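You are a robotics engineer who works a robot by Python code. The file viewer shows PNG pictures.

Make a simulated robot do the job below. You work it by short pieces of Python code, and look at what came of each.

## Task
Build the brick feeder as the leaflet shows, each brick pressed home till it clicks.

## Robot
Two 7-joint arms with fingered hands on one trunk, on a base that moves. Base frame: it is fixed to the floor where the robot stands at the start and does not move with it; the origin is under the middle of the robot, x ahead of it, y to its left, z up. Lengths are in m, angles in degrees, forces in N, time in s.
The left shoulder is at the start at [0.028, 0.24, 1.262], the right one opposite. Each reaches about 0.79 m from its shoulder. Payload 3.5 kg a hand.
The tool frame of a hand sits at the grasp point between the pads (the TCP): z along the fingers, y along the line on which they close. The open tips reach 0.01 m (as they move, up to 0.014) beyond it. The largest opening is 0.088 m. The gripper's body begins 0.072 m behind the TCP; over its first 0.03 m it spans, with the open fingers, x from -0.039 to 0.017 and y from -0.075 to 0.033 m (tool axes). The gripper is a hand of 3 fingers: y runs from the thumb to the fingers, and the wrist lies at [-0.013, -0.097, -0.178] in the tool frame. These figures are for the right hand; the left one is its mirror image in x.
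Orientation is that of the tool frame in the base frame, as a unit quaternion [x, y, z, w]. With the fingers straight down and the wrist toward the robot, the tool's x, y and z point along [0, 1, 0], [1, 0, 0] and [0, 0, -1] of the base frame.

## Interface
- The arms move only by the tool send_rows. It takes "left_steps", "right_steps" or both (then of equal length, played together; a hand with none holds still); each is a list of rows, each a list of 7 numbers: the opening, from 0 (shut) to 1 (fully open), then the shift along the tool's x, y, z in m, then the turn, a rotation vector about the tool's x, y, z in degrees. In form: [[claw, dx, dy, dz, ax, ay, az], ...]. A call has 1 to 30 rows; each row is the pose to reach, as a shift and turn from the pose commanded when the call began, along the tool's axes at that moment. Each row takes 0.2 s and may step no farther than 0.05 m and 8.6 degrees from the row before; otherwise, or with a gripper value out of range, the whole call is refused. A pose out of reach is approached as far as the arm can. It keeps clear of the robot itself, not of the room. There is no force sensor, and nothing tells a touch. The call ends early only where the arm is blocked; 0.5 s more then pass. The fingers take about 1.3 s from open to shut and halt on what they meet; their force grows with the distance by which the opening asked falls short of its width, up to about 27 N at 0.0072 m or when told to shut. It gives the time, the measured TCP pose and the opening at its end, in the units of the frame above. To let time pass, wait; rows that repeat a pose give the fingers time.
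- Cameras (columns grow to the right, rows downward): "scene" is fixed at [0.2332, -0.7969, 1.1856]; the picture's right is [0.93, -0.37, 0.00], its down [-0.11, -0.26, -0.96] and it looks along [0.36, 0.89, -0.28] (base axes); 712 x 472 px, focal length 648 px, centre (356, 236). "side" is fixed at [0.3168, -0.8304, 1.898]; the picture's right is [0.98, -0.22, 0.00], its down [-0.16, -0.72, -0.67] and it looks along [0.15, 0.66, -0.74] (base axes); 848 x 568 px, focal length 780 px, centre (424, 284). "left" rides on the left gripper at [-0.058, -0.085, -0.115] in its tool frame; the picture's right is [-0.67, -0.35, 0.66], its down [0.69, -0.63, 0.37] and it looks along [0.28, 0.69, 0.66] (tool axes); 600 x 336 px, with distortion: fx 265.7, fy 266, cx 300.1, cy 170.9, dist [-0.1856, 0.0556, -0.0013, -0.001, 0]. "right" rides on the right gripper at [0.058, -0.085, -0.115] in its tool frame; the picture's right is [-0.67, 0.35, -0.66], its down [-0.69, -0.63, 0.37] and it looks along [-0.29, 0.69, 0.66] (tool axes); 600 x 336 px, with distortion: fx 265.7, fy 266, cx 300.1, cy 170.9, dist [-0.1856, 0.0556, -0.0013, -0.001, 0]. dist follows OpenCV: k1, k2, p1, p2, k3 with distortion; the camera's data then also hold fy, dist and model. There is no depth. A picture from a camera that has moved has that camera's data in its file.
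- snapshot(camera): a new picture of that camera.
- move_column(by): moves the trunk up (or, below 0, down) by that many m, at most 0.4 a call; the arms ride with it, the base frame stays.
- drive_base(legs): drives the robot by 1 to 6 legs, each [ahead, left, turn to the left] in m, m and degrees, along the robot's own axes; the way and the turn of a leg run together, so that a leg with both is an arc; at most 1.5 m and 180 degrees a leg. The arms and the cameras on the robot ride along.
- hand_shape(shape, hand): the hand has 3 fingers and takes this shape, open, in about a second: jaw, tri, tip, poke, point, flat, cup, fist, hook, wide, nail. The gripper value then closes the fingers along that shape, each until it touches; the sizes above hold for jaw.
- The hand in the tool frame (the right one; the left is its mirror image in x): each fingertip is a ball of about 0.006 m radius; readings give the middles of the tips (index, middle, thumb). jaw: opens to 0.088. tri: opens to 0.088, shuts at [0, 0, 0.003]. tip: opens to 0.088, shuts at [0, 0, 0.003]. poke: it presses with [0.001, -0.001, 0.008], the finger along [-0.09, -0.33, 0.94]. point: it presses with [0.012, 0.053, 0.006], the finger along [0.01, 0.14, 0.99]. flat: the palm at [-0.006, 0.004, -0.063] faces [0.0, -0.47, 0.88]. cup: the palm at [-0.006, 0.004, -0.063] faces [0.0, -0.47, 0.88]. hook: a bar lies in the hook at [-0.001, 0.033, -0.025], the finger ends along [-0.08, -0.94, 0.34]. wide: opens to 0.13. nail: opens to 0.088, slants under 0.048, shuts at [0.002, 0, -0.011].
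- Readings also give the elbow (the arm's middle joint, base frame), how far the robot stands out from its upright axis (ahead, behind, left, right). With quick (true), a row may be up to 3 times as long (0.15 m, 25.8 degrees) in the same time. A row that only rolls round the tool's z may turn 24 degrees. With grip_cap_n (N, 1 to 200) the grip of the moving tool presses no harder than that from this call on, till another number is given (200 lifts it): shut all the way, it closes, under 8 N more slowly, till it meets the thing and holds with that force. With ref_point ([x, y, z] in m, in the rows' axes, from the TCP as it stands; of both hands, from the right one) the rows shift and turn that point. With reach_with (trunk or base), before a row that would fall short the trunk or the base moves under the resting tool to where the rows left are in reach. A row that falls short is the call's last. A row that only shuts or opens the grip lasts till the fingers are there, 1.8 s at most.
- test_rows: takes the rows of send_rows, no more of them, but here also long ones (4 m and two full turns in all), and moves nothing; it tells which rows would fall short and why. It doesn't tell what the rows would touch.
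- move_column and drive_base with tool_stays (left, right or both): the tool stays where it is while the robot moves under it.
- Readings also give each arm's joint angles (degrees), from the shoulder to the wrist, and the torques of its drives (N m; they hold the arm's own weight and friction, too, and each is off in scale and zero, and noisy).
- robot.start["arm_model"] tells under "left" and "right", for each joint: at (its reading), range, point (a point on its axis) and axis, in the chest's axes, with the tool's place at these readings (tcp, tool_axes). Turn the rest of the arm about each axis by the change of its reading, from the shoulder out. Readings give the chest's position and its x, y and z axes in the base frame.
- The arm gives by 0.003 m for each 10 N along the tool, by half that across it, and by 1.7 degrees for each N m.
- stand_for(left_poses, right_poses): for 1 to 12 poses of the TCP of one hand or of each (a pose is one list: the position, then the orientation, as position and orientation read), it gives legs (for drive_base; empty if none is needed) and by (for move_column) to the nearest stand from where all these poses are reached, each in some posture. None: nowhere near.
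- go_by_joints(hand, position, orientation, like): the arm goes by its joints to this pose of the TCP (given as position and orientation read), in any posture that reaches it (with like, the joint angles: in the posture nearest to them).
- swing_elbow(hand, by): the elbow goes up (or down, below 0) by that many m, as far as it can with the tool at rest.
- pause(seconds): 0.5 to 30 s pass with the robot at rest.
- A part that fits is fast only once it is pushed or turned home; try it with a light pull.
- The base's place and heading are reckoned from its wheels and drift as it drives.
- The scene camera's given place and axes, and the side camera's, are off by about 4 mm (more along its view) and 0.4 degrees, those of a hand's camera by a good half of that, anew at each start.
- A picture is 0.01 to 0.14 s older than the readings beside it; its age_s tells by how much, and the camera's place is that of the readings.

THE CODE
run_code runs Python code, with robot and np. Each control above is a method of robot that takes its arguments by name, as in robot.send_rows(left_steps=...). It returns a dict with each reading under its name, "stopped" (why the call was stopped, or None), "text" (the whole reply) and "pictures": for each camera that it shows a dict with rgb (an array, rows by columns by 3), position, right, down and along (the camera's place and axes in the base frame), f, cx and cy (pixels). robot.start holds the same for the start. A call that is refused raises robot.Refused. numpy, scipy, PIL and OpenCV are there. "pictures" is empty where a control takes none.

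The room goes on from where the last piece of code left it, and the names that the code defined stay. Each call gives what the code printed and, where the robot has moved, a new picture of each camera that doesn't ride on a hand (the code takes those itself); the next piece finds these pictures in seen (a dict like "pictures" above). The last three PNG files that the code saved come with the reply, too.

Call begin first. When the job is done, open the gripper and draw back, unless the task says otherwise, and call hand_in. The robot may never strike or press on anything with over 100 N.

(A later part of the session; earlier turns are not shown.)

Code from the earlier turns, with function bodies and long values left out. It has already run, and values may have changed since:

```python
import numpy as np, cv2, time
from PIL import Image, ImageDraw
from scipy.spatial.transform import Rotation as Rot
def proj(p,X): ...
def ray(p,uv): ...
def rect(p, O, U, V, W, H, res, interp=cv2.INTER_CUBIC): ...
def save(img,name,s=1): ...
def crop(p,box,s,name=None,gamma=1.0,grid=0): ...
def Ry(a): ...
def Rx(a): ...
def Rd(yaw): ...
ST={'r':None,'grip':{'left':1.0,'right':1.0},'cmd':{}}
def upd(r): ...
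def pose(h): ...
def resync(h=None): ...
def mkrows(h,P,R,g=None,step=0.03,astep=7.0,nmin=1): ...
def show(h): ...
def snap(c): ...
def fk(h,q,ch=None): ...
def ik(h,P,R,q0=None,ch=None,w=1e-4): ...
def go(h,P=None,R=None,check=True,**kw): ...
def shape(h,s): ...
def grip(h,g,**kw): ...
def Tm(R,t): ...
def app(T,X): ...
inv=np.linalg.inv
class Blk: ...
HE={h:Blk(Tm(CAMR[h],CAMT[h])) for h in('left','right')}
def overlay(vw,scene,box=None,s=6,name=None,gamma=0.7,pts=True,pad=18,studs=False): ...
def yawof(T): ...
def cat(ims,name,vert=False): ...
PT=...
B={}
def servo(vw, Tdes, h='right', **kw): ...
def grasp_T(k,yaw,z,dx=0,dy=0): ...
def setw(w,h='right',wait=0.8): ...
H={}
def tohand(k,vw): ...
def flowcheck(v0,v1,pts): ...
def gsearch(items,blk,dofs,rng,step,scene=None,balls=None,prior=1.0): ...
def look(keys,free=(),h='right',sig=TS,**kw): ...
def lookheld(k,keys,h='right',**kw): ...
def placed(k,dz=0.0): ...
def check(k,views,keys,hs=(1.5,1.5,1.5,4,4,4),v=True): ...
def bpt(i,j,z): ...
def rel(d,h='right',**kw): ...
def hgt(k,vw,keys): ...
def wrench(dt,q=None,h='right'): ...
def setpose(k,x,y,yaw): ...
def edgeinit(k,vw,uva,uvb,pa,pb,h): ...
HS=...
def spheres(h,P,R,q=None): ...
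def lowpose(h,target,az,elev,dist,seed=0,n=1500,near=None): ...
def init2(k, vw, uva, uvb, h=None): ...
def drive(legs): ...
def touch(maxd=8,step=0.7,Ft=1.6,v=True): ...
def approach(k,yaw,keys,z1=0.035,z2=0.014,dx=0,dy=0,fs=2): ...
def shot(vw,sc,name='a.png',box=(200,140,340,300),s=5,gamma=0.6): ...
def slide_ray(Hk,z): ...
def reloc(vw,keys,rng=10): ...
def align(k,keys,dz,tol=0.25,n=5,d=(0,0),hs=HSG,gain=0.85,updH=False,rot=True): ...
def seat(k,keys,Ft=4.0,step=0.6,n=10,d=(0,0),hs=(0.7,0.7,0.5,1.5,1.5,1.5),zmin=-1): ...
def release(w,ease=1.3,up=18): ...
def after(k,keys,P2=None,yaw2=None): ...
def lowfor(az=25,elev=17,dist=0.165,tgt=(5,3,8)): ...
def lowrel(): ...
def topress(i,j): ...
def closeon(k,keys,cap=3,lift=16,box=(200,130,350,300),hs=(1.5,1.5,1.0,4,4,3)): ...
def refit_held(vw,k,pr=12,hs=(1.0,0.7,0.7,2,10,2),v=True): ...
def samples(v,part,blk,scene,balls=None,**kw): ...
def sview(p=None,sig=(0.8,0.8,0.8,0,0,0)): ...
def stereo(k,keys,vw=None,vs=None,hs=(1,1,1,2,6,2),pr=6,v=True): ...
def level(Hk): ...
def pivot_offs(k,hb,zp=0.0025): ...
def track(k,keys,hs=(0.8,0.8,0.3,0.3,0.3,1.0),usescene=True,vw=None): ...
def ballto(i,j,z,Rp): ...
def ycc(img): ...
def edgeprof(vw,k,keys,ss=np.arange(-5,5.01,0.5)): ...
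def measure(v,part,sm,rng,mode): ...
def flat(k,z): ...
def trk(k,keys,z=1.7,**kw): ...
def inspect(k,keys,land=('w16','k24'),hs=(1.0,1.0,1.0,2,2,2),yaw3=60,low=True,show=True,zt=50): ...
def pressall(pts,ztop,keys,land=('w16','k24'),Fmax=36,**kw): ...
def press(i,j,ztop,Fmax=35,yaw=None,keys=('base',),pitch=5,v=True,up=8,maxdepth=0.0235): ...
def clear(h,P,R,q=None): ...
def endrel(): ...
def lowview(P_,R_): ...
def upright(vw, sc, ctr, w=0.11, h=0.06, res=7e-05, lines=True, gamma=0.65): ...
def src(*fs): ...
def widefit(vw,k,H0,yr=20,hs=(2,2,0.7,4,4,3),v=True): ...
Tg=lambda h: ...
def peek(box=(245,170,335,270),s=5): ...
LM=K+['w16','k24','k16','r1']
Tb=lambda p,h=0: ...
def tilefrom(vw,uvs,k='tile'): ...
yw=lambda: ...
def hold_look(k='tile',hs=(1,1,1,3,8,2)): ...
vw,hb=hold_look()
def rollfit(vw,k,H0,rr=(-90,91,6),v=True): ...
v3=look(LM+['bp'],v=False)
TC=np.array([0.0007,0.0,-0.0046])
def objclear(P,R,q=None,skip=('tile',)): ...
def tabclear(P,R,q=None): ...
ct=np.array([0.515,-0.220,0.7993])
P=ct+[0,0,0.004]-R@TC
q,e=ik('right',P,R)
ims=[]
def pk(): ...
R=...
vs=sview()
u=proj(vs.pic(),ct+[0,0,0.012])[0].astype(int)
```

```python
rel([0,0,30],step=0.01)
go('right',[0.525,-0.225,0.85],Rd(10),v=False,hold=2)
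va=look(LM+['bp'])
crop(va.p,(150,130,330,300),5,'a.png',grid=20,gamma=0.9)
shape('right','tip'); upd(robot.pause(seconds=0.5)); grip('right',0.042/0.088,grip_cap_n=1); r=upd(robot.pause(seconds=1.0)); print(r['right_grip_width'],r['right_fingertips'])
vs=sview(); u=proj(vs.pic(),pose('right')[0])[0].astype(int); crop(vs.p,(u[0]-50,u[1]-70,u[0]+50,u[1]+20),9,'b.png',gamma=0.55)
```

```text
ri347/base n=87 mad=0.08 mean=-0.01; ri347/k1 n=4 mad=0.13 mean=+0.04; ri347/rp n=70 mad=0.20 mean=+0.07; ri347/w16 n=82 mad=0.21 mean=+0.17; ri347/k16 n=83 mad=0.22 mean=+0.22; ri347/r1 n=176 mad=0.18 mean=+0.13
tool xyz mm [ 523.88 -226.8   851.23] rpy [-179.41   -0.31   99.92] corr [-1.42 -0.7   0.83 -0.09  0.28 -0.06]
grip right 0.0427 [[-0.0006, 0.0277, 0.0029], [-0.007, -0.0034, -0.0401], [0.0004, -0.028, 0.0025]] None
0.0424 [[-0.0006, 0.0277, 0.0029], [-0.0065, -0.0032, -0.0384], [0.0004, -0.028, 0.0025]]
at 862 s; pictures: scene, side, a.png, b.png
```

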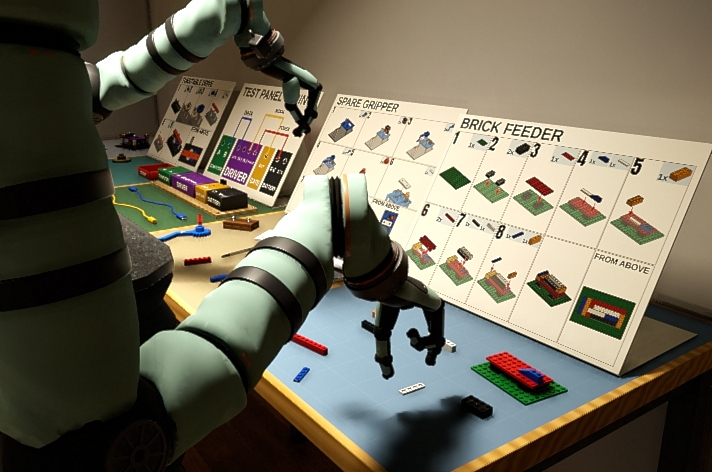

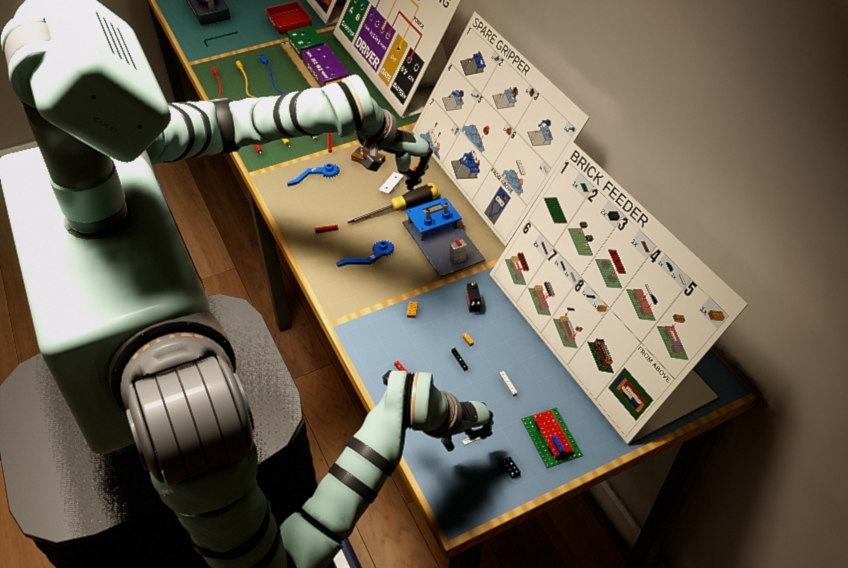

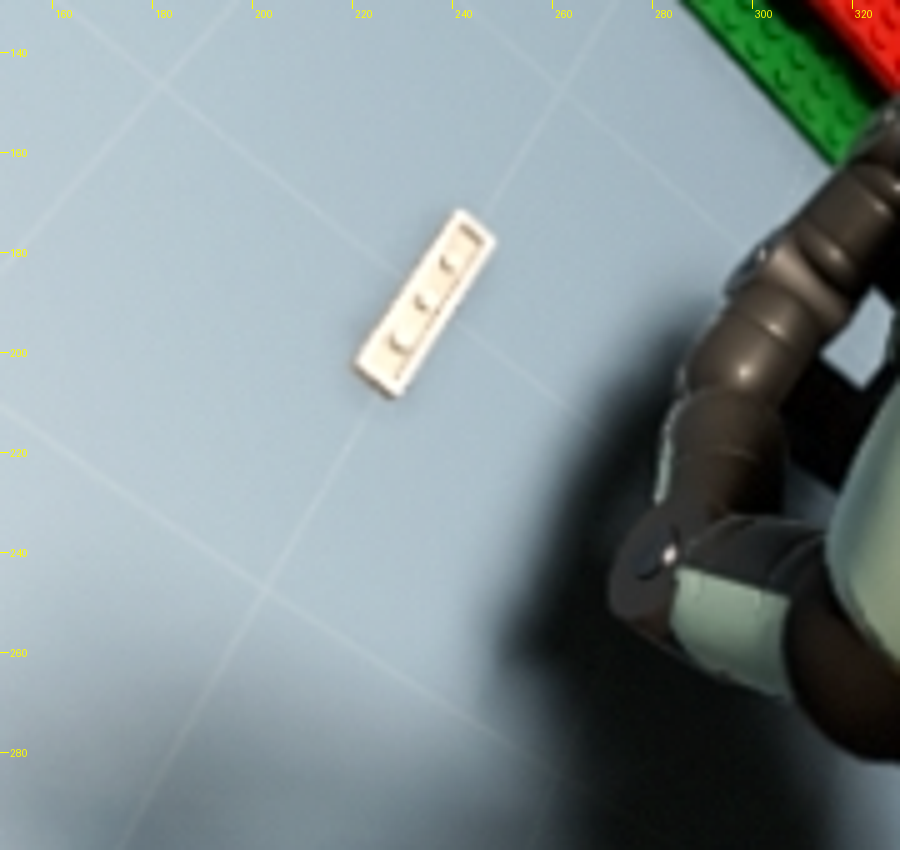

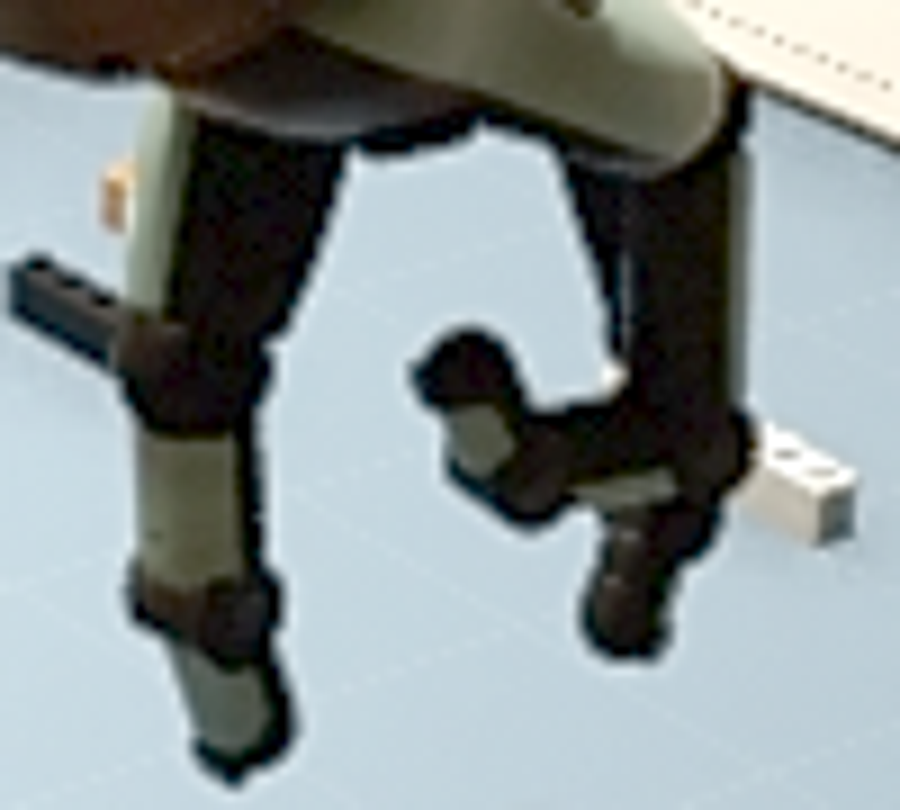

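```python
tilefrom(va,[(220.3,201),(229,208.3),(248.5,177),(241,171)])
KS=LM+['tile','bp']
BC=np.array([0.0,-0.0001,0.0027])
def Tgr(th,h):
    T=B['tile'].W(); R=Rd(yawof(T))@Ry(th); return Tm(R,T[:3,3]+[0,0,h]-R@BC)
T=Tgr(40,0.006); q,e=ik('right',T[:3,3],T[:3,:3]); print(e,tabclear(T[:3,3],T[:3,:3],q),objclear(T[:3,3],T[:3,:3],q))
T=Tgr(40,0.04); go('right',T[:3,3],T[:3,:3],hold=1); print(ST['r']['right_elbow'])
vw=look(KS,free=['tile'],fs=1); servo(vw,Tgr(40,0.02),step=0.008,hold=1,v=False)
vw=look(KS,free=['tile'],fs=1); servo(vw,Tgr(40,0.012),step=0.005,hold=1,v=False)
vw=look(KS,free=['tile'],fs=0.5); servo(vw,Tgr(40,0.010),hold=1,v=False)
vw=look(KS,free=['tile'],fs=0.5); print('ball mid in tile frame',app(inv(B['tile'].W())@vw.tool.W(),BC)*1000)
shot(vw,[(PT['tile'],B['tile'])],'a.png',box=(210,140,340,300),s=6); save(vw.p['rgb'],'b.png',2)
```

```text
xyz mm [ 541.15 -199.    799.32] rpy [ 0.    0.   13.32]
1.726211184264124e-07 [0.027 0.05  0.083 0.115 0.094 0.133 0.187 0.249] (0.013, 'k24')
right pos [ 0.5411 -0.2015  0.8424] err mm [-0.6 -0.8  1. ] rot err [0.02 0.23 0.07] w 0.0423 q [-2.3, 23.6, -13.7, 105.3, 58.6, -54.0, 39.9] stopped None
[0.2325, -0.4967, 0.9765]
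ri349/base n=6 mad=0.10 mean=-0.10; ri349/rp n=4 mad=0.51 mean=-0.51; ri349/w16 n=72 mad=0.15 mean=+0.07; ri349/k16 n=50 mad=0.12 mean=+0.12; ri349/r1 n=130 mad=0.15 mean=+0.11; ri349/tile n=37 mad=0.08 mean=+0.07; ri349/bp n=88 mad=0.19 mean=+0.07
tool xyz mm [ 540.4  -202.55  843.08] rpy [-179.43  -40.11  103.01] corr [-0.7  -1.05  0.68 -0.01  0.22 -0.01]
tile world xyz mm [ 541.04 -198.44  799.32] rpy [ 0.    0.   13.39] | in tool xyz mm [-25.25   1.9   35.94] rpy [-40.11   0.33  89.71]
ri350/base n=23 mad=0.10 mean=+0.10; ri350/rp n=16 mad=0.34 mean=-0.34; ri350/w16 n=75 mad=0.17 mean=+0.10; ri350/k16 n=63 mad=0.13 mean=+0.11; ri350/r1 n=143 mad=0.17 mean=+0.03; ri350/tile n=68 mad=0.09 mean=+0.04; ri350/bp n=118 mad=0.15 mean=+0.11
tool xyz mm [ 541.49 -200.71  822.23] rpy [-179.82  -39.84  103.36] corr [-0.71 -1.01 -0.27  0.03  0.15  0.09]
tile world xyz mm [ 541.39 -198.64  799.32] rpy [ 0.   0.  13.4] | in tool xyz mm [-13.12   0.44  18.9 ] rpy [-39.84   0.15  89.97]
ri351/base n=28 mad=0.12 mean=+0.11; ri351/rp n=24 mad=0.28 mean=-0.02; ri351/w16 n=73 mad=0.14 mean=+0.06; ri351/k16 n=67 mad=0.12 mean=+0.09; ri351/r1 n=148 mad=0.15 mean=+0.06; ri351/tile n=67 mad=0.07 mean=+0.07; ri351/bp n=124 mad=0.16 mean=+0.11
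tool xyz mm [ 541.8  -199.41  813.42] rpy [179.88 -40.31 103.57] corr [-2.1  -2.11  0.62  0.06  0.27  0.04]
tile world xyz mm [ 541.21 -198.66  799.32] rpy [ 0.    0.   13.42] | in tool xyz mm [-8.46 -0.42 11.32] rpy [-40.31  -0.02  90.12]
ri352/base n=31 mad=0.14 mean=+0.14; ri352/rp n=33 mad=0.22 mean=+0.01; ri352/w16 n=74 mad=0.18 mean=+0.12; ri352/k16 n=67 mad=0.12 mean=+0.10; ri352/r1 n=146 mad=0.14 mean=+0.05; ri352/tile n=70 mad=0.06 mean=+0.06; ri352/bp n=119 mad=0.15 mean=+0.11
tool xyz mm [ 541.89 -200.67  810.85] rpy [179.4  -40.05 103.36] corr [ 0.39 -0.57  0.35  0.06  0.22  0.  ]
tile world xyz mm [ 541.12 -198.76  799.32] rpy [ 0.    0.   13.49] | in tool xyz mm [-5.86 -0.42 10.13] rpy [-40.05  -0.68  89.9 ]
ball mid in tile frame [ 0.2401 -0.3018  9.4592]
at 865 s; pictures: scene, side, a.png, b.png
```

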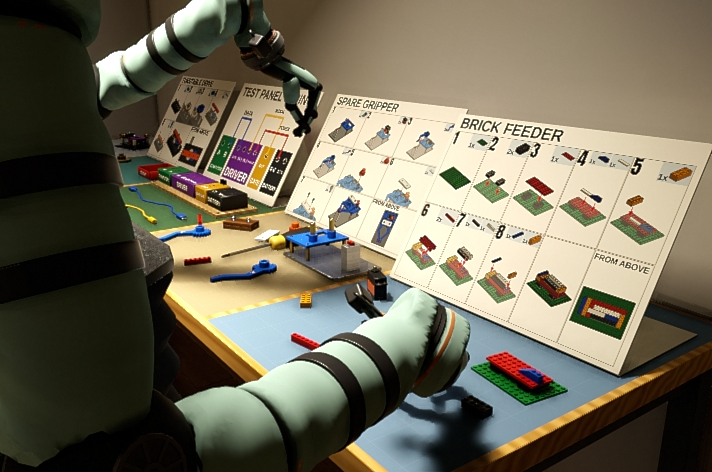

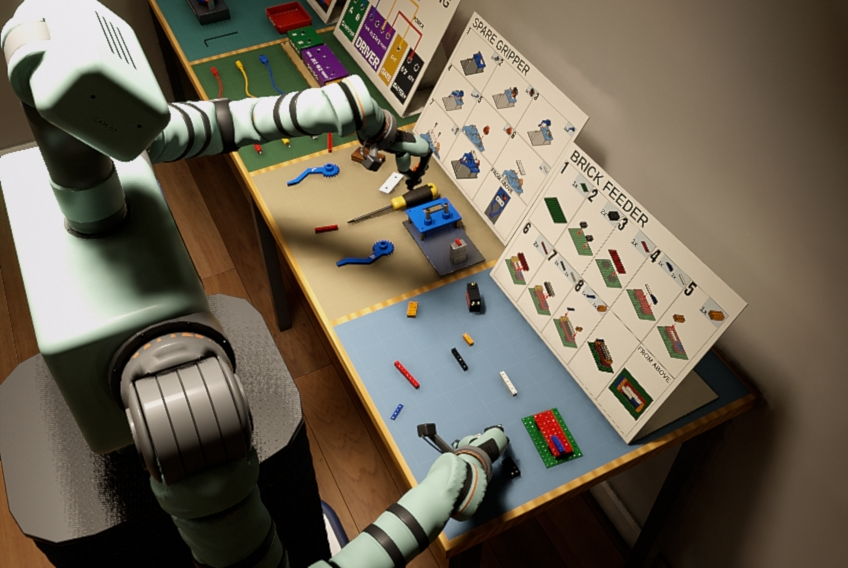

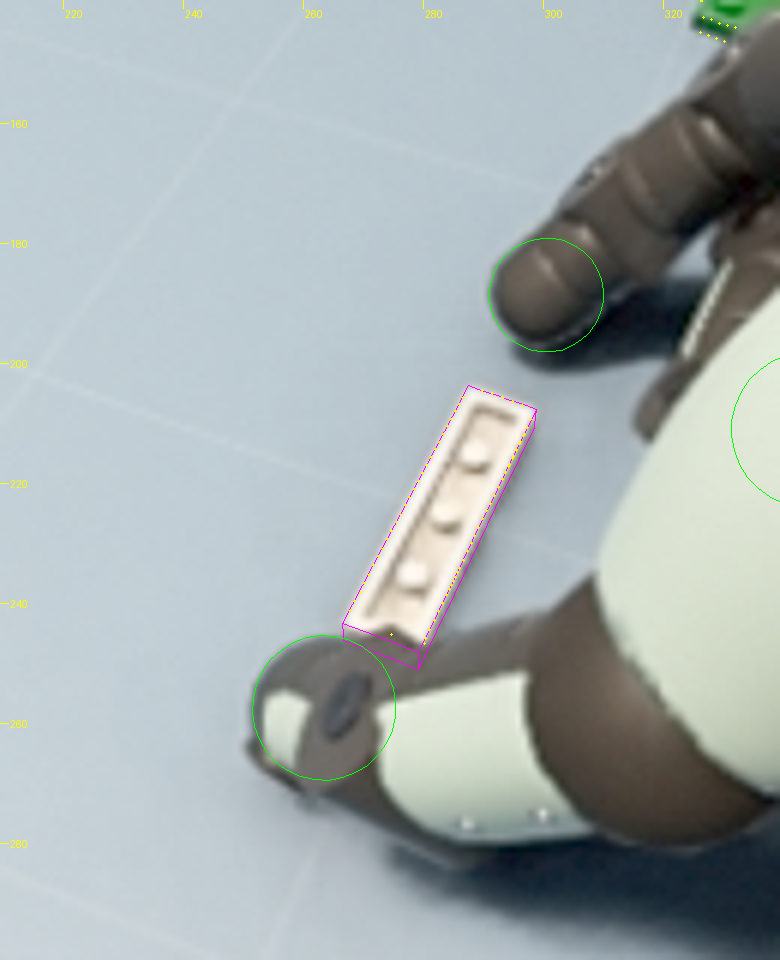

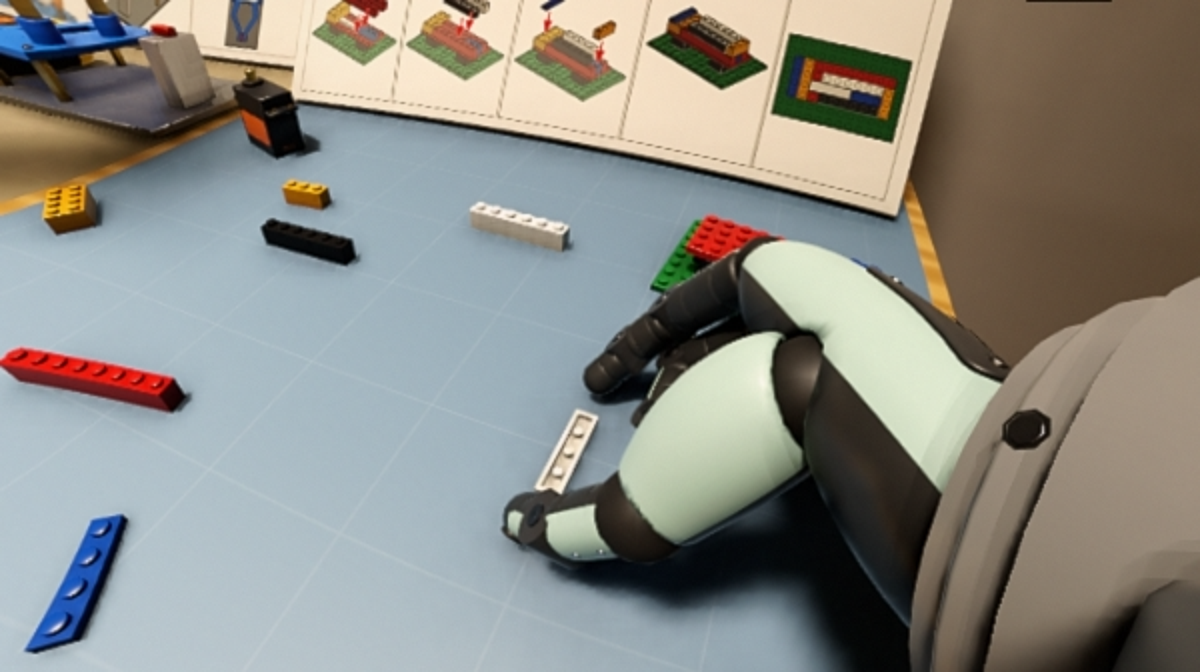

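```python
touch(maxd=6,step=0.6,Ft=1.3)
v0=look(KS,free=['tile'],fs=0.5,v=False); print('ball mid in tile frame',app(inv(B['tile'].W())@v0.tool.W(),BC)*1000,ST['r']['right_fingertips'])
grip('right',0.0,grip_cap_n=1); print(ST['r']['clock'] if 'clock' in ST['r'] else '')
for i in range(6):
    r=upd(robot.pause(seconds=0.5)); print(r['right_grip_width'],r['right_fingertips'][::2])
    if i and abs(r['right_grip_width']-w_)<0.0004: break
    w_=r['right_grip_width']
v1=look(KS,free=['tile'],fs=1.5); tohand('tile',v1)
bx=(245,175,325,270)
ims=[shot(v1,[(PT['tile'],B['tile'])],None,box=bx,s=7)]
rel([0,0,4],step=0.004); v2=look(LM+['bp'],v=False); print(ST['r']['right_grip_width'],ST['r']['right_fingertips'][::2])
ims.append(overlay(v2,[(PT['tile'],Blk(H['tile'],parent=v2.tool))],box=bx,s=7,pts=False))
cat(ims,'a.png')
```

```text
touch [(810.5, 0.0), (810.0, 2.3)]
ball mid in tile frame [-0.0958 -0.2634  9.1005] [[-0.0005, 0.0263, 0.0032], [-0.0065, -0.0032, -0.0384], [0.0004, -0.028, 0.0025]]
grip right 0.0227 [[0.0001, 0.0141, 0.0028], [-0.0072, -0.0028, -0.0408], [0.0015, -0.0172, 0.0026]] None
867.8
0.0226 [[0.0001, 0.0141, 0.0028], [0.0012, -0.0167, 0.0021]]
0.0226 [[0.0001, 0.0141, 0.0028], [0.0012, -0.0167, 0.0021]]
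ri354/base n=39 mad=0.17 mean=+0.16; ri354/k1 n=1 mad=0.04 mean=+0.04; ri354/rp n=37 mad=0.20 mean=-0.00; ri354/w16 n=74 mad=0.14 mean=+0.12; ri354/k16 n=68 mad=0.13 mean=+0.10; ri354/r1 n=147 mad=0.16 mean=+0.06; ri354/tile n=29 mad=0.08 mean=+0.08; ri354/bp n=122 mad=0.15 mean=+0.12
tool xyz mm [ 542.22 -200.33  810.4 ] rpy [179.56 -40.03 103.29] corr [-0.88 -0.83  0.8   0.1   0.21  0.15]
tile world xyz mm [ 541.12 -198.81  799.32] rpy [ 0.    0.   13.56] | in tool xyz mm [-5.81 -0.79  9.59] rpy [-40.03  -0.62  89.79]
0.0222 [[0.0001, 0.0141, 0.0028], [-0.0007, -0.0165, 0.0023]]
at 869 s; pictures: scene, side, a.png
```

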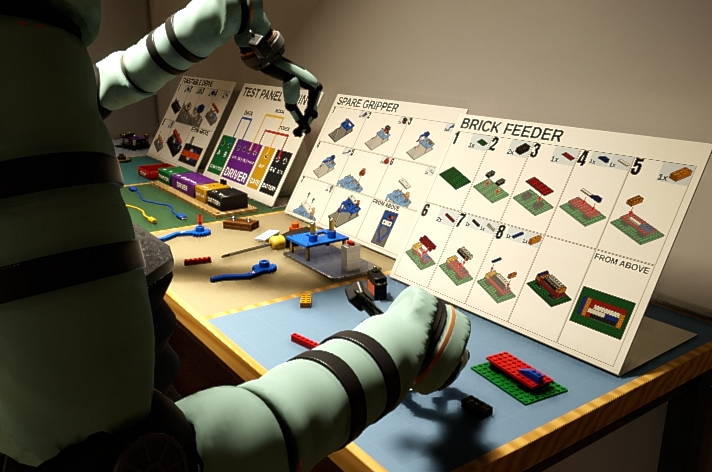

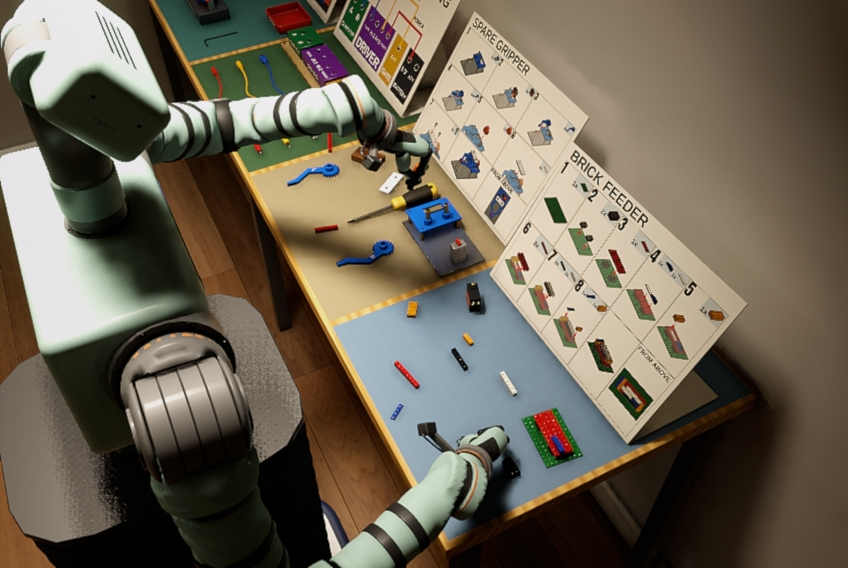

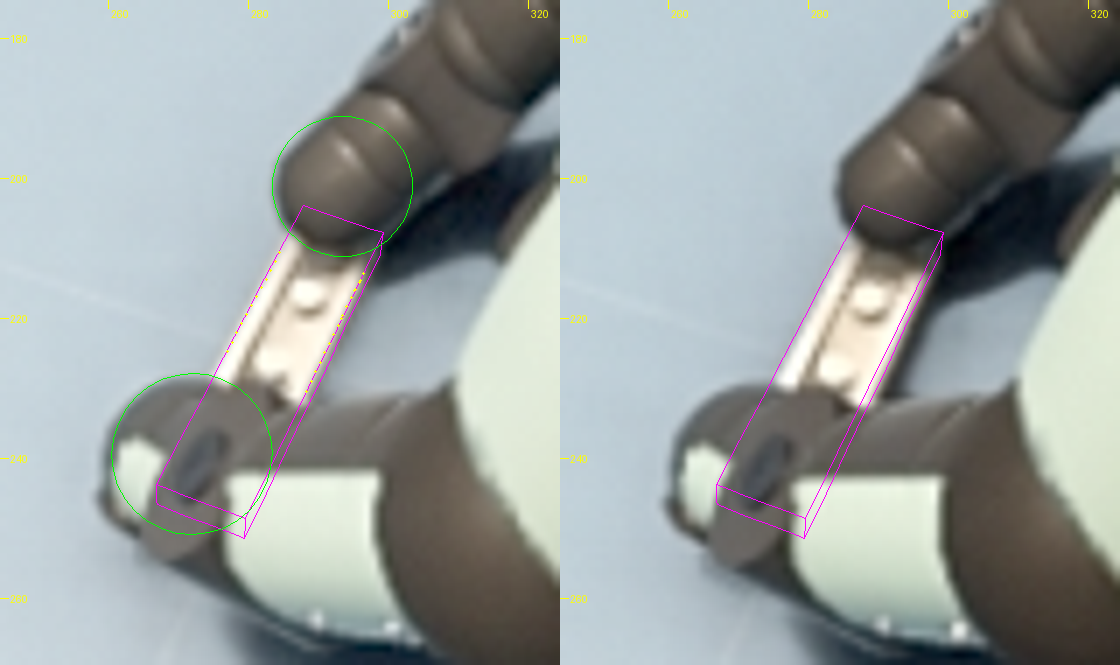

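```python
rel([0,0,4],step=0.004); grip('right',0.042/0.088,grip_cap_n=3)
rel([0,0,60],step=0.015)
go('right',[0.53,-0.25,0.93],Rd(10),v=False)
cs=np.array([0.2332,-0.7969,1.1856]); Pn=np.array([0.405,-0.60,1.085]); d=Pn-cs; print(np.linalg.norm(d),proj(seen['scene'],Pn)); d/=np.linalg.norm(d)
ey=np.cross(d,[0,0,1.]); ey/=np.linalg.norm(ey); Rn=np.c_[d,ey,np.cross(d,ey)]; print(np.round(Rn,2))
q,e=ik('right',Pn,Rn); print(q,e,fk('right',q)[2][3], np.linalg.norm(spheres('right',Pn,Rn,q)[:,:3]-cs,axis=1).min())
print(robot.test_rows(right_steps=mkrows('right',Pn,Rn))['text'])
```

```text
grip right 0.0406 [[0.0003, 0.0256, 0.0036], [-0.0072, -0.0027, -0.0399], [-0.0008, -0.0261, 0.0016]] None
0.2800093034168687 [[566.4088 299.9853]]
[[ 0.61  0.75 -0.24]
 [ 0.7  -0.66 -0.27]
 [-0.36  0.   -0.93]]
[ -64.       81.1868   57.1558  142.       97.7813 -123.8536  121.4393] 0.01966775304609606 [ 0.1678 -0.6865  1.2959] 0.16918180705333827
right hand would fall short: row 5, 6, 7, 8, 9, 10, 11, 12, 13, 14 (row 5: joint 4 at its end (1 is at the shoulder); short by 0.031 m and 4.0 degrees; the last pose is in reach with the trunk moved by 0.1 m; with reach_with the robot looks for a place from which the rows are in reach)
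right fingertips at the last pose, as now bent (base frame): [[0.424, -0.62, 1.083], [0.408, -0.593, 1.126], [0.384, -0.584, 1.084]]
at 874 s; pictures: scene, side
```

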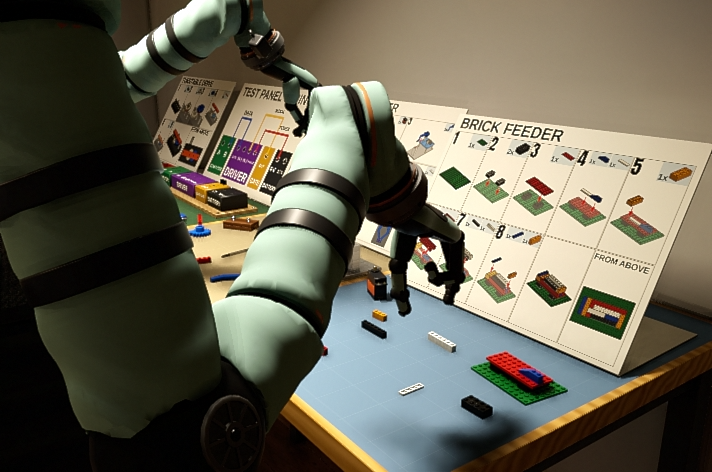

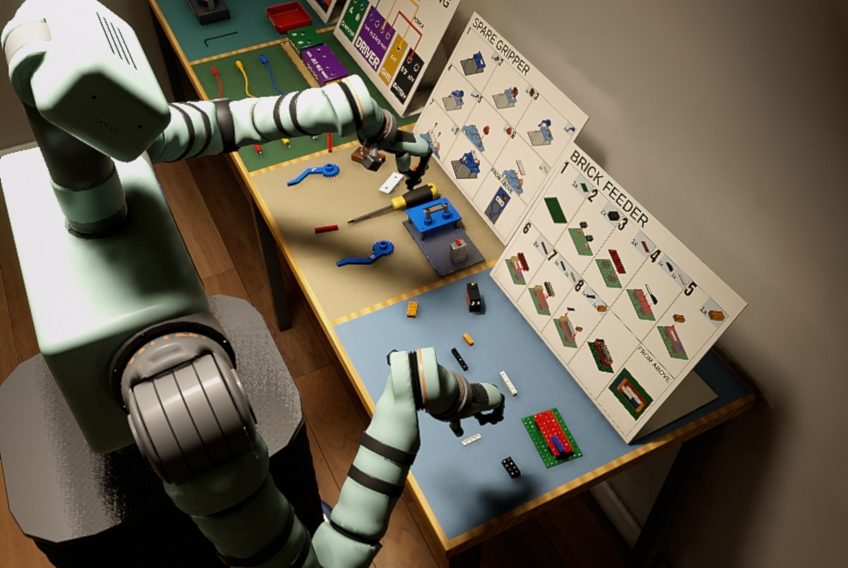

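```python
Pr=np.array([0.54,-0.10,0.95]); Rr=Rd(0)
go('right',Pr,Rr,v=False); shape('right','nail'); upd(robot.pause(seconds=0.5)); setw(0.028)
def leftpose(target,d,dist,n=3000,seed=0,minr=0.02,mintab=0.02):
    h='left'; rs=np.random.RandomState(seed); d=np.array(d,float); d/=np.linalg.norm(d)
    c=np.array(target)-d*dist; res=[]; Rc=HE[h].T()[:3,:3]; tc=HE[h].T()[:3,3]
    fake={'f':265.7,'fy':266,'cx':300.1,'cy':170.9,'dist':np.array([-0.1856,0.0556,-0.0013,-0.001,0]),'right':Rc[:,0],'down':Rc[:,1],'along':Rc[:,2]}
    SR=spheres('right',*pose('right'),ST['r']['right_joint angles']); Rl=pose('left')[1]
    dr=lambda S_:(np.linalg.norm(S_[:,None,:3]-SR[None,:,:3],axis=2)-S_[:,None,3]-SR[None,:,3]).min()
    for _ in range(n):
        uv=(rs.uniform(330,500),rs.uniform(70,260)); dt=ray(fake,uv)[0]
        R=Rot.from_rotvec(d*rs.uniform(0,2*np.pi)).as_matrix()@Rot.align_vectors([d],[dt])[0].as_matrix()
        P=c-R@tc; cl=clear(h,P,R)
        if cl[0]>mintab and cl[1]>0.03 and cl[2]>0.02 and dr(spheres(h,P,R))>minr: res.append((np.linalg.norm(Rot.from_matrix(R@Rl.T).as_rotvec()),P,R,uv))
    res.sort(key=lambda x:x[0]); out=[]
    for s_,P,R,uv in res[:40]:
        q,e=ik(h,P,R)
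        if e<1e-3 and clear(h,P,R,q)[0]>mintab and dr(spheres(h,P,R,q))>minr:
            out.append((P,R,q,uv,clear(h,P,R,q),dr(spheres(h,P,R,q)),np.degrees(s_)))
            if len(out)>=3: break
    return out
o=leftpose(Pr+[0,0,0.008],[0,-1,0],0.085)
for x in o: print(np.round(x[0],3),np.round(x[1],2).tolist(),np.round(x[2]),np.round(x[3]),x[4:],robot.test_rows(left_steps=mkrows('left',x[0],x[1]))['text'].split('\n')[0])
```

```text
grip right 0.028 [[0.0014, 0.0186, -0.0102], [-0.0085, -0.0024, -0.0402], [0.0005, -0.0219, -0.0113]] None
0.0288 [[0.0002, 0.0196, -0.011], [-0.0085, -0.0024, -0.0402], [0.001, -0.0207, -0.0123]]
[ 0.545 -0.125  0.85 ] [[-0.1, 0.84, -0.53], [0.37, -0.46, -0.8], [-0.92, -0.27, -0.27]] [ 55.  -2. -50.  11. 150. -80.  -2.] [494.  91.] (array([0.0281, 0.1154, 0.0586]), np.float64(0.049647536119650795), np.float64(80.06711535629728)) every row is in reach
[ 0.563 -0.133  0.862] [[-0.13, 0.9, -0.4], [0.26, -0.36, -0.89], [-0.96, -0.23, -0.19]] [ 46.  -7.   1.  23. 103. -82.   6.] [497. 146.] (array([0.0335, 0.1144, 0.0532]), np.float64(0.042770515077168496), np.float64(82.66423302278001)) every row is in reach
[ 0.535 -0.128  0.853] [[-0.24, 0.81, -0.53], [0.34, -0.44, -0.83], [-0.91, -0.38, -0.18]] [ 45.  -6.  -4.  26. 101. -90.  18.] [495. 105.] (array([0.0244, 0.1221, 0.0633]), np.float64(0.04776302703904979), np.float64(82.98599534621108)) every row is in reach
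at 880 s; pictures: scene, side
```

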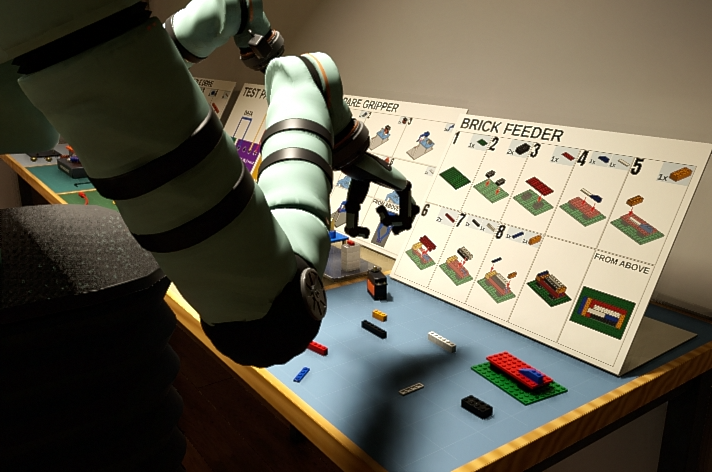

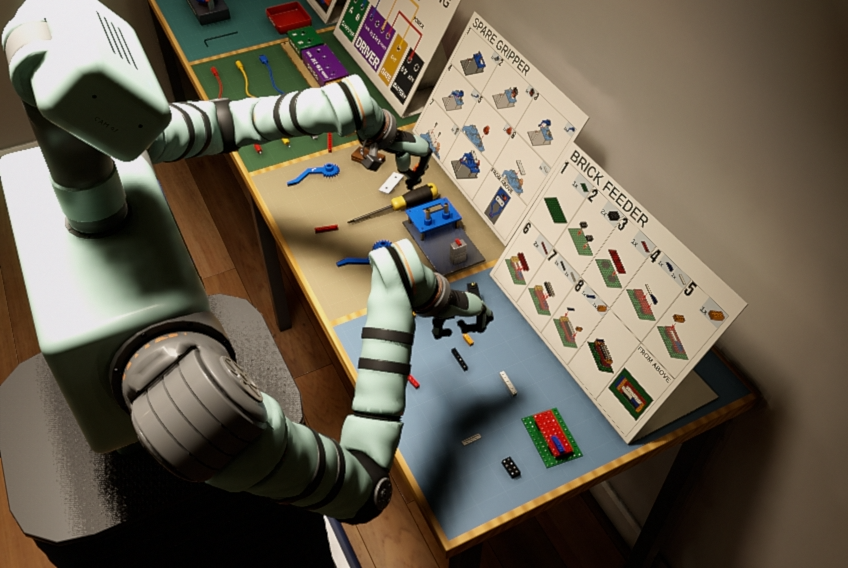

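```python
LPARK=(ST['cmd']['left'][0].copy(),ST['cmd']['left'][1].copy())
sh=np.array([0,0.03,0.08]); go('right',Pr+sh,Rr,v=False)
Pl,Rl=o[1][0]+sh,o[1][1]
go('left',Pl+[0,0.16,0.03],Rl,v=False); go('left',Pl,Rl,step=0.02,hold=2)
def sideim(p,W=0.07,Hh=0.04,res=0.00005,z0=-0.034,h='right'):
    P,R=pose(h); return Image.fromarray((255*(rect(p,P+R@np.array([0.001,W/2,z0]),-R[:,1],R[:,2],int(W/res),int(Hh/res),res)/255.)**0.5).astype(np.uint8))
pl=snap('left'); save(pl['rgb'],'b.png',2); ims=[sideim(pl)]
setw(0.006); pl2=snap('left'); ims.append(sideim(pl2))
cat(ims,'a.png',vert=True)
```

```text
left pos [ 0.5623 -0.1026  0.9409] err mm [-0.4  0.9 -0.8] rot err [ 0.18  0.21 -0.09] w 0.0 q [36.7, 4.5, -18.0, 58.6, 112.4, -82.7, 32.3] stopped None
grip right 0.0068 [[0.0028, 0.0092, -0.0109], [-0.0064, -0.0034, -0.0396], [0.0025, -0.0107, -0.0122]] None
0.0068 [[0.0028, 0.0092, -0.0109], [-0.0064, -0.0034, -0.0396], [0.0025, -0.0107, -0.0122]]
at 890 s; pictures: scene, side, b.png, a.png
```

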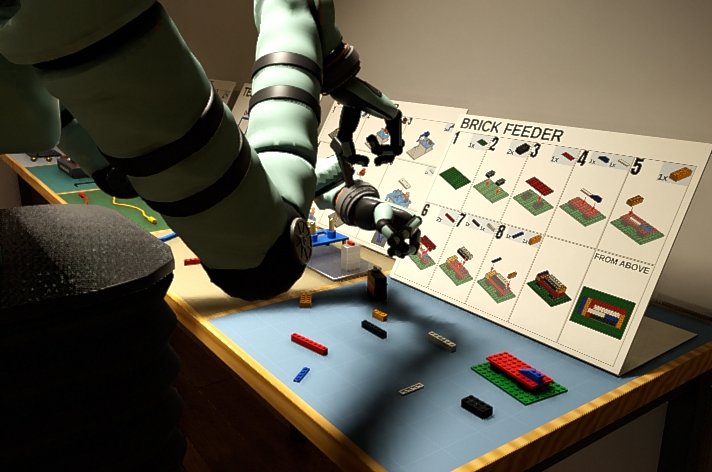

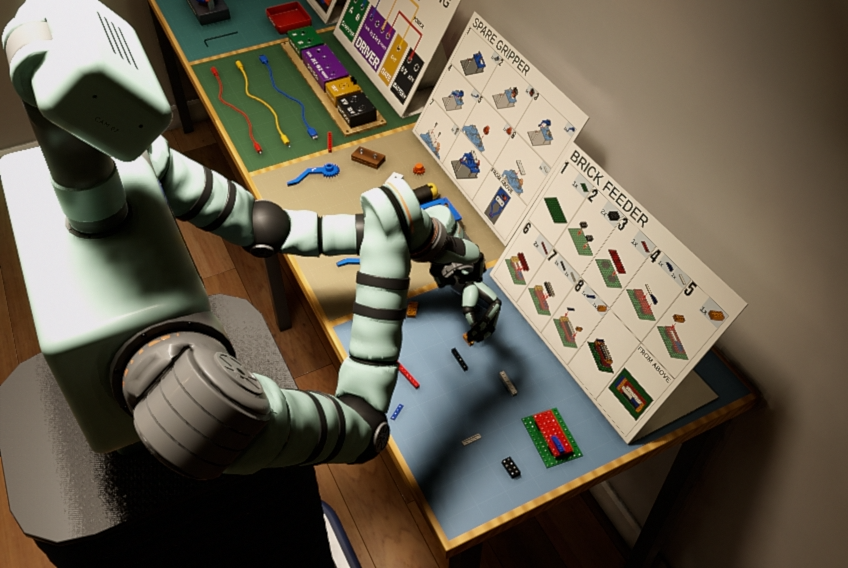

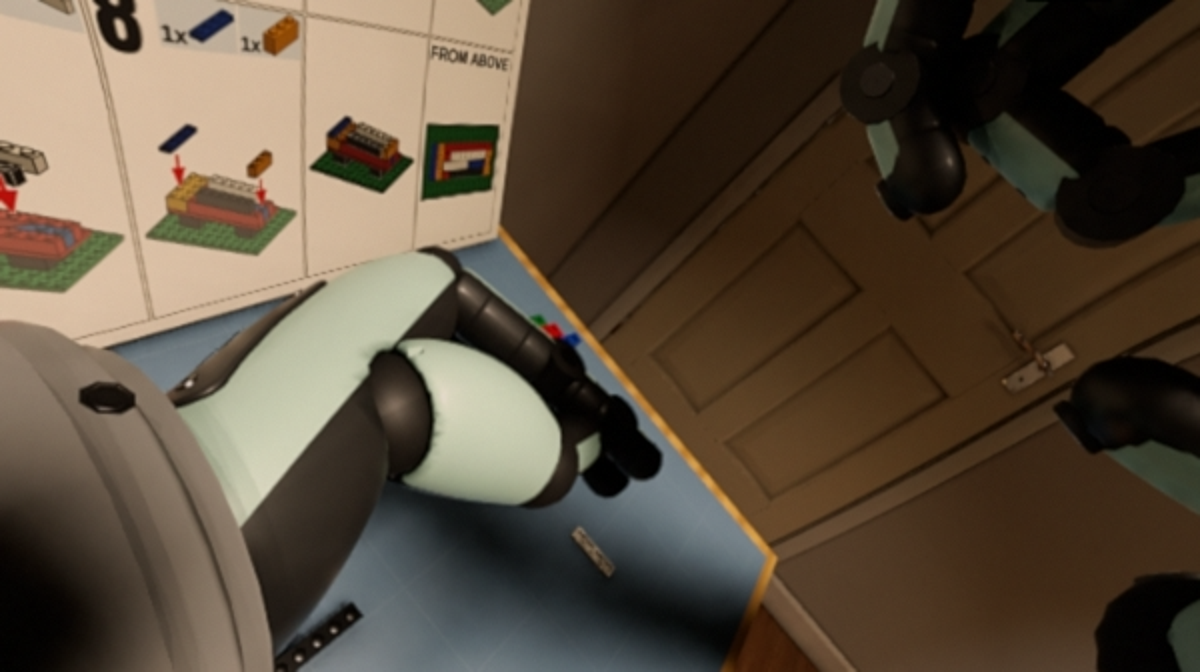

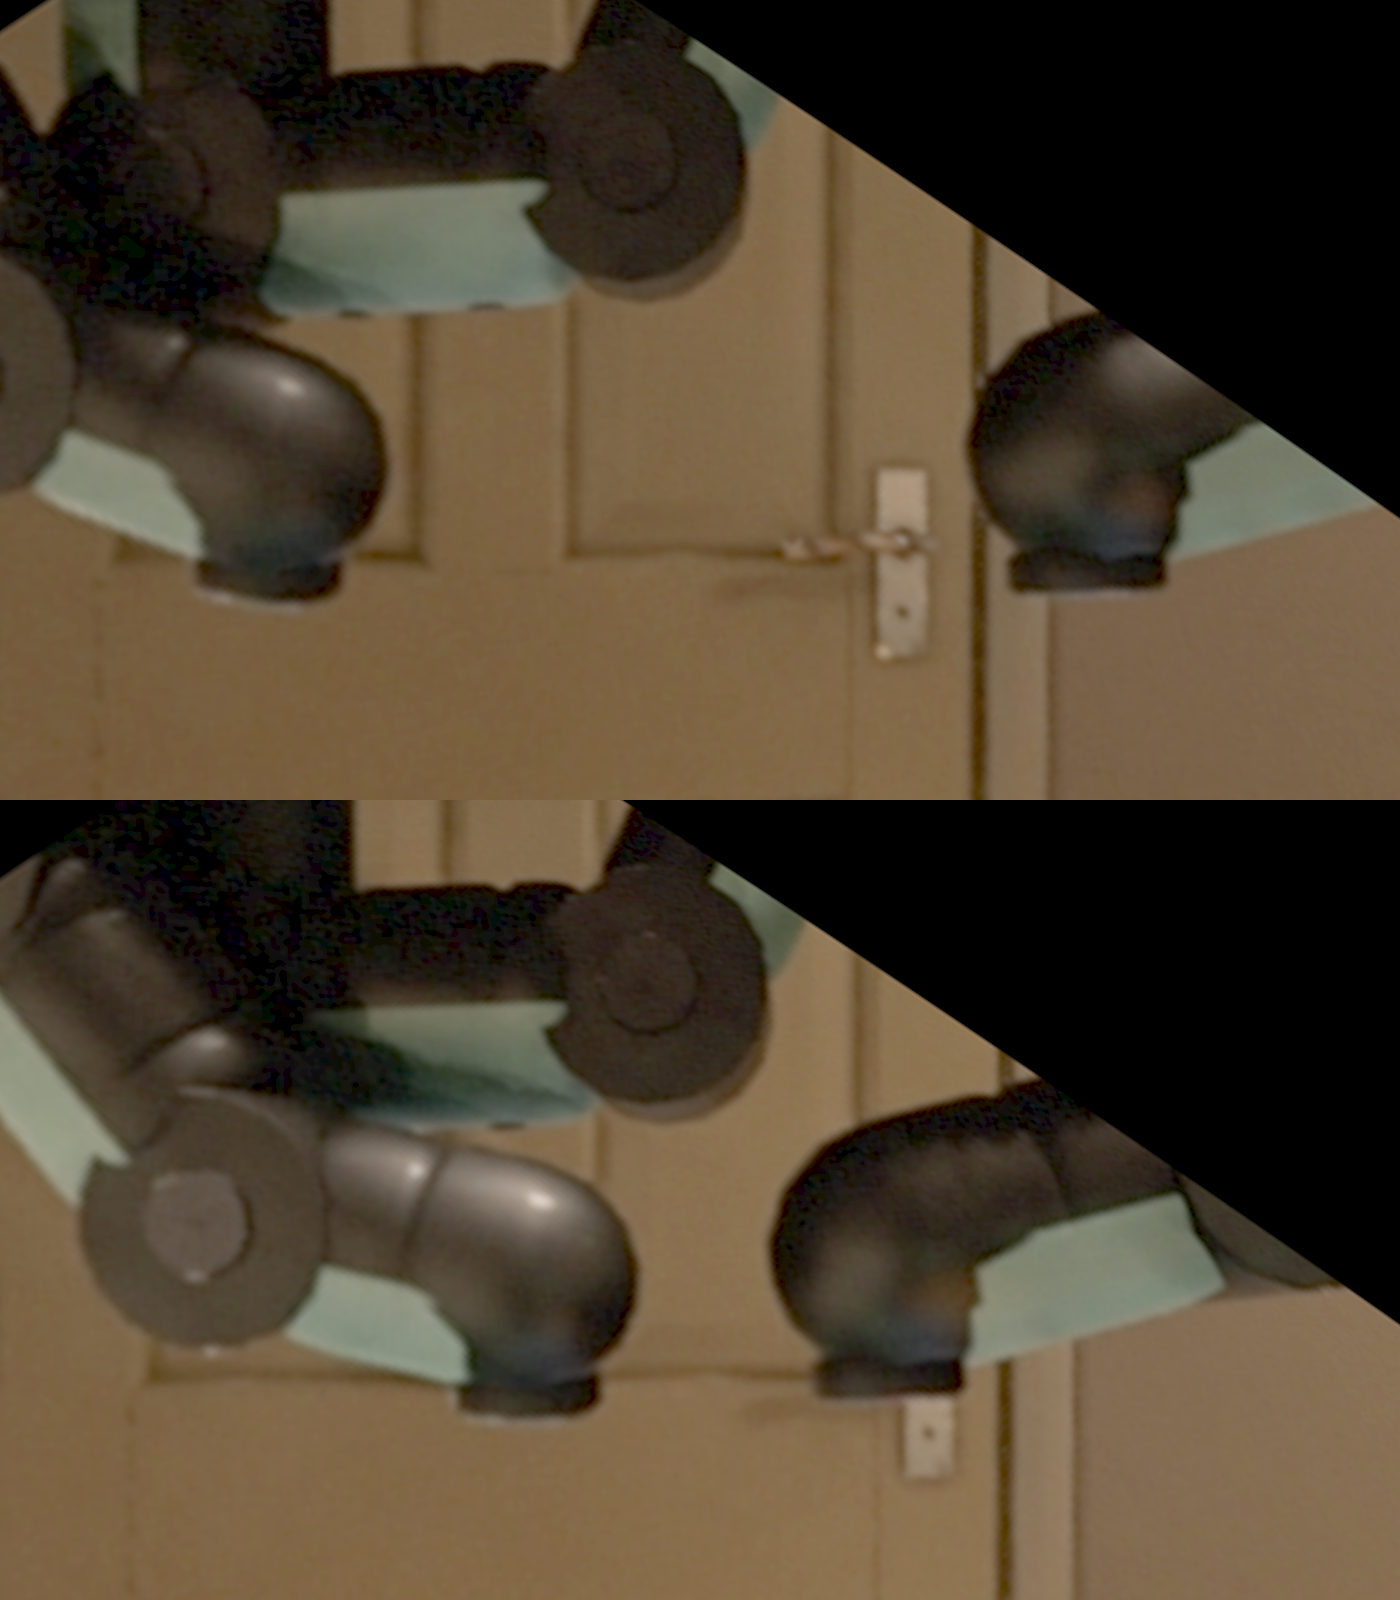

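```python
go('left',Pl+[0,0.16,0.03],Rl,v=False); go('left',LPARK[0],LPARK[1],v=False)
setw(0.031)
ct=np.array([0.508,-0.228,0.7993]); Rf=Rd(60)@Ry(-70)
T0=grasp_T('tile',yawof(B['tile'].W()),-0.0033)
def fliprows(P0,R0_,Pf,Rf,lift=0.012):
    # lift, swing about the tile's centre, come down
    c0=P0+R0_@TC; cf=Pf+Rf@TC; rv=Rot.from_matrix(R0_.T@Rf).as_rotvec(degrees=True); n=int(np.ceil(np.linalg.norm(rv)/8.3))
    poses=[(P0+[0,0,0.006],R0_)]
    for i in range(1,n+1):
        R=R0_@Rot.from_rotvec(rv*i/n,degrees=True).as_matrix(); c=c0+(cf-c0)*i/n; c[2]=c0[2]+lift if i<n else cf[2]+0.005
        poses.append((c-R@TC,R))
    poses+=[(Pf+[0,0,0.002],Rf),(Pf,Rf)]
    return poses
def runposes(poses,g,h='right',test=False,**kw):
    p0,Ra=ST['cmd'][h]; gs=g if np.ndim(g) else [g]*len(poses)
    rows=[[float(gg)]+list(map(float,Ra.T@(P-p0)))+list(map(float,Rot.from_matrix(Ra.T@R).as_rotvec(degrees=True))) for gg,(P,R) in zip(gs,poses)]
    if test: return robot.test_rows(**{h+'_steps':rows})['text'].split('\n')[0]
    r=upd(robot.send_rows(**{h+'_steps':rows},**kw)); ST['cmd'][h]=(np.array(poses[-1][0]),poses[-1][1]); ST['grip'][h]=gs[-1]
    if r['stopped']: print('STOPPED',r['stopped']); resync(h)
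    return r
ps_=fliprows(T0[:3,3],T0[:3,:3],ct+[0,0,0.005]-Rf@TC,Rf)
for P,R in ps_[::2]+ps_[-1:]: print(tabclear(P,R),objclear(P,R))
go('right',T0[:3,3]+[0,0,0.06],T0[:3,:3],v=False); go('right',T0[:3,3]+[0,0,0.02],T0[:3,:3],v=False)
ps2=[(P+[0,0,0.02],R) for P,R in ps_]
print(runposes(ps2,ST['grip']['right'],test=True))
```

```text
grip right 0.0301 [[0.0007, 0.0214, -0.0104], [-0.0064, -0.0034, -0.0396], [0.0014, -0.0223, -0.0107]] None
0.0301 [[0.0007, 0.0214, -0.0104], [-0.0064, -0.0034, -0.0396], [0.0014, -0.0223, -0.0107]]
[0.047 0.082 0.128 0.099] (0.038, 'k24')
[0.051 0.083 0.124 0.079] (0.043, 'k24')
[0.045 0.072 0.109 0.053] (0.043, 'k24')
[0.036 0.058 0.093 0.037] (0.044, 'k24')
[0.023 0.041 0.081 0.037] (0.047, 'k24')
[0.005 0.024 0.072 0.047] (0.039, 'bp')
[-0.     0.019  0.069  0.047] (0.036, 'bp')
[-0.     0.019  0.069  0.047] (0.036, 'bp')
every row is in reach
at 900 s; pictures: scene, side
```

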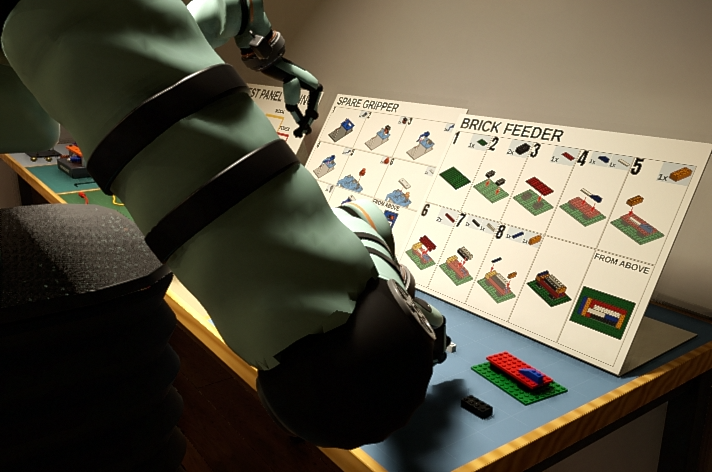

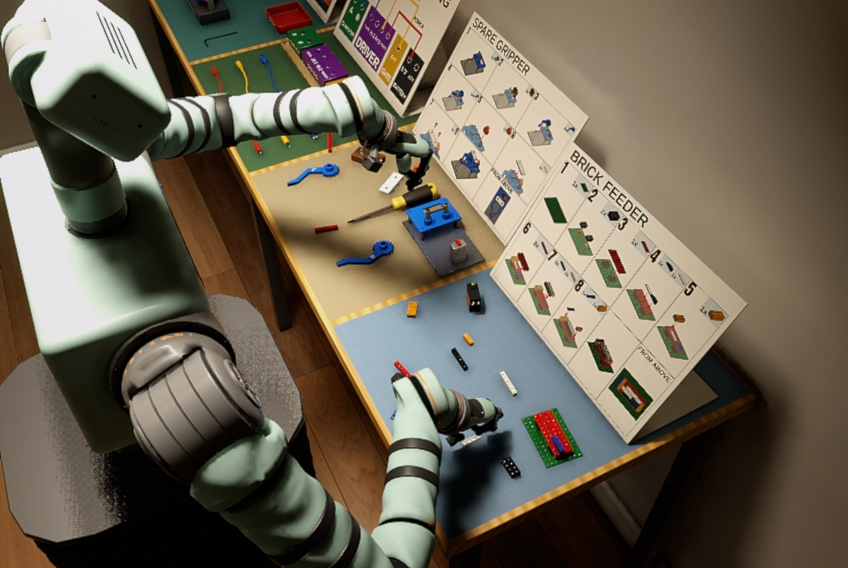

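```python
r=runposes(ps2,ST['grip']['right']); show('right'); print(r['right_elbow'],tabclear(*pose('right'),r['right_joint angles']))
rel([0,0,-12],step=0.003,hold=1)
touch(maxd=12,step=0.8,Ft=1.5)
Pf_cmd=ST['cmd']['right'][0].copy(); print('tile centre would be at',(pose('right')[0]+pose('right')[1]@TC)*1000,(Pf_cmd+Rf@TC)*1000,ST['r']['right_fingertips'])
vs=sview(); u=proj(vs.pic(),ct+[0,0,0.005])[0].astype(int); crop(vs.p,(u[0]-90,u[1]-55,u[0]+40,u[1]+35),8,'b.png',gamma=0.55)
rel([0,0,15],step=0.005)
```

```text
right pos [ 0.5121 -0.2312  0.8249] err mm [ 0.1 -0.9  1.5] rot err [-0.04  0.16 -0.19] w 0.0301 q [27.8, 36.3, -89.0, 104.0, -12.6, -107.3, 68.2] stopped None
[0.3669, -0.4855, 1.0273] [0.022 0.039 0.084 0.047 0.11  0.139 0.17  0.213]
touch [(813.6, 0.1), (811.0, -0.2), (810.7, 0.3), (809.6, 0.2), (809.0, 0.1), (808.6, 0.1), (807.3, 0.1), (805.8, 0.1), (805.4, -0.2), (805.3, 0.2), (805.4, 0.1), (803.5, 1.1), (801.9, 3.0)]
tile centre would be at [ 507.7614 -227.9047  802.8323] [ 508.  -228.   801.9] [[0.0007, 0.0214, -0.0104], [-0.0064, -0.0034, -0.0396], [0.0004, -0.0217, -0.0114]]
at 913 s; pictures: scene, side, b.png
```

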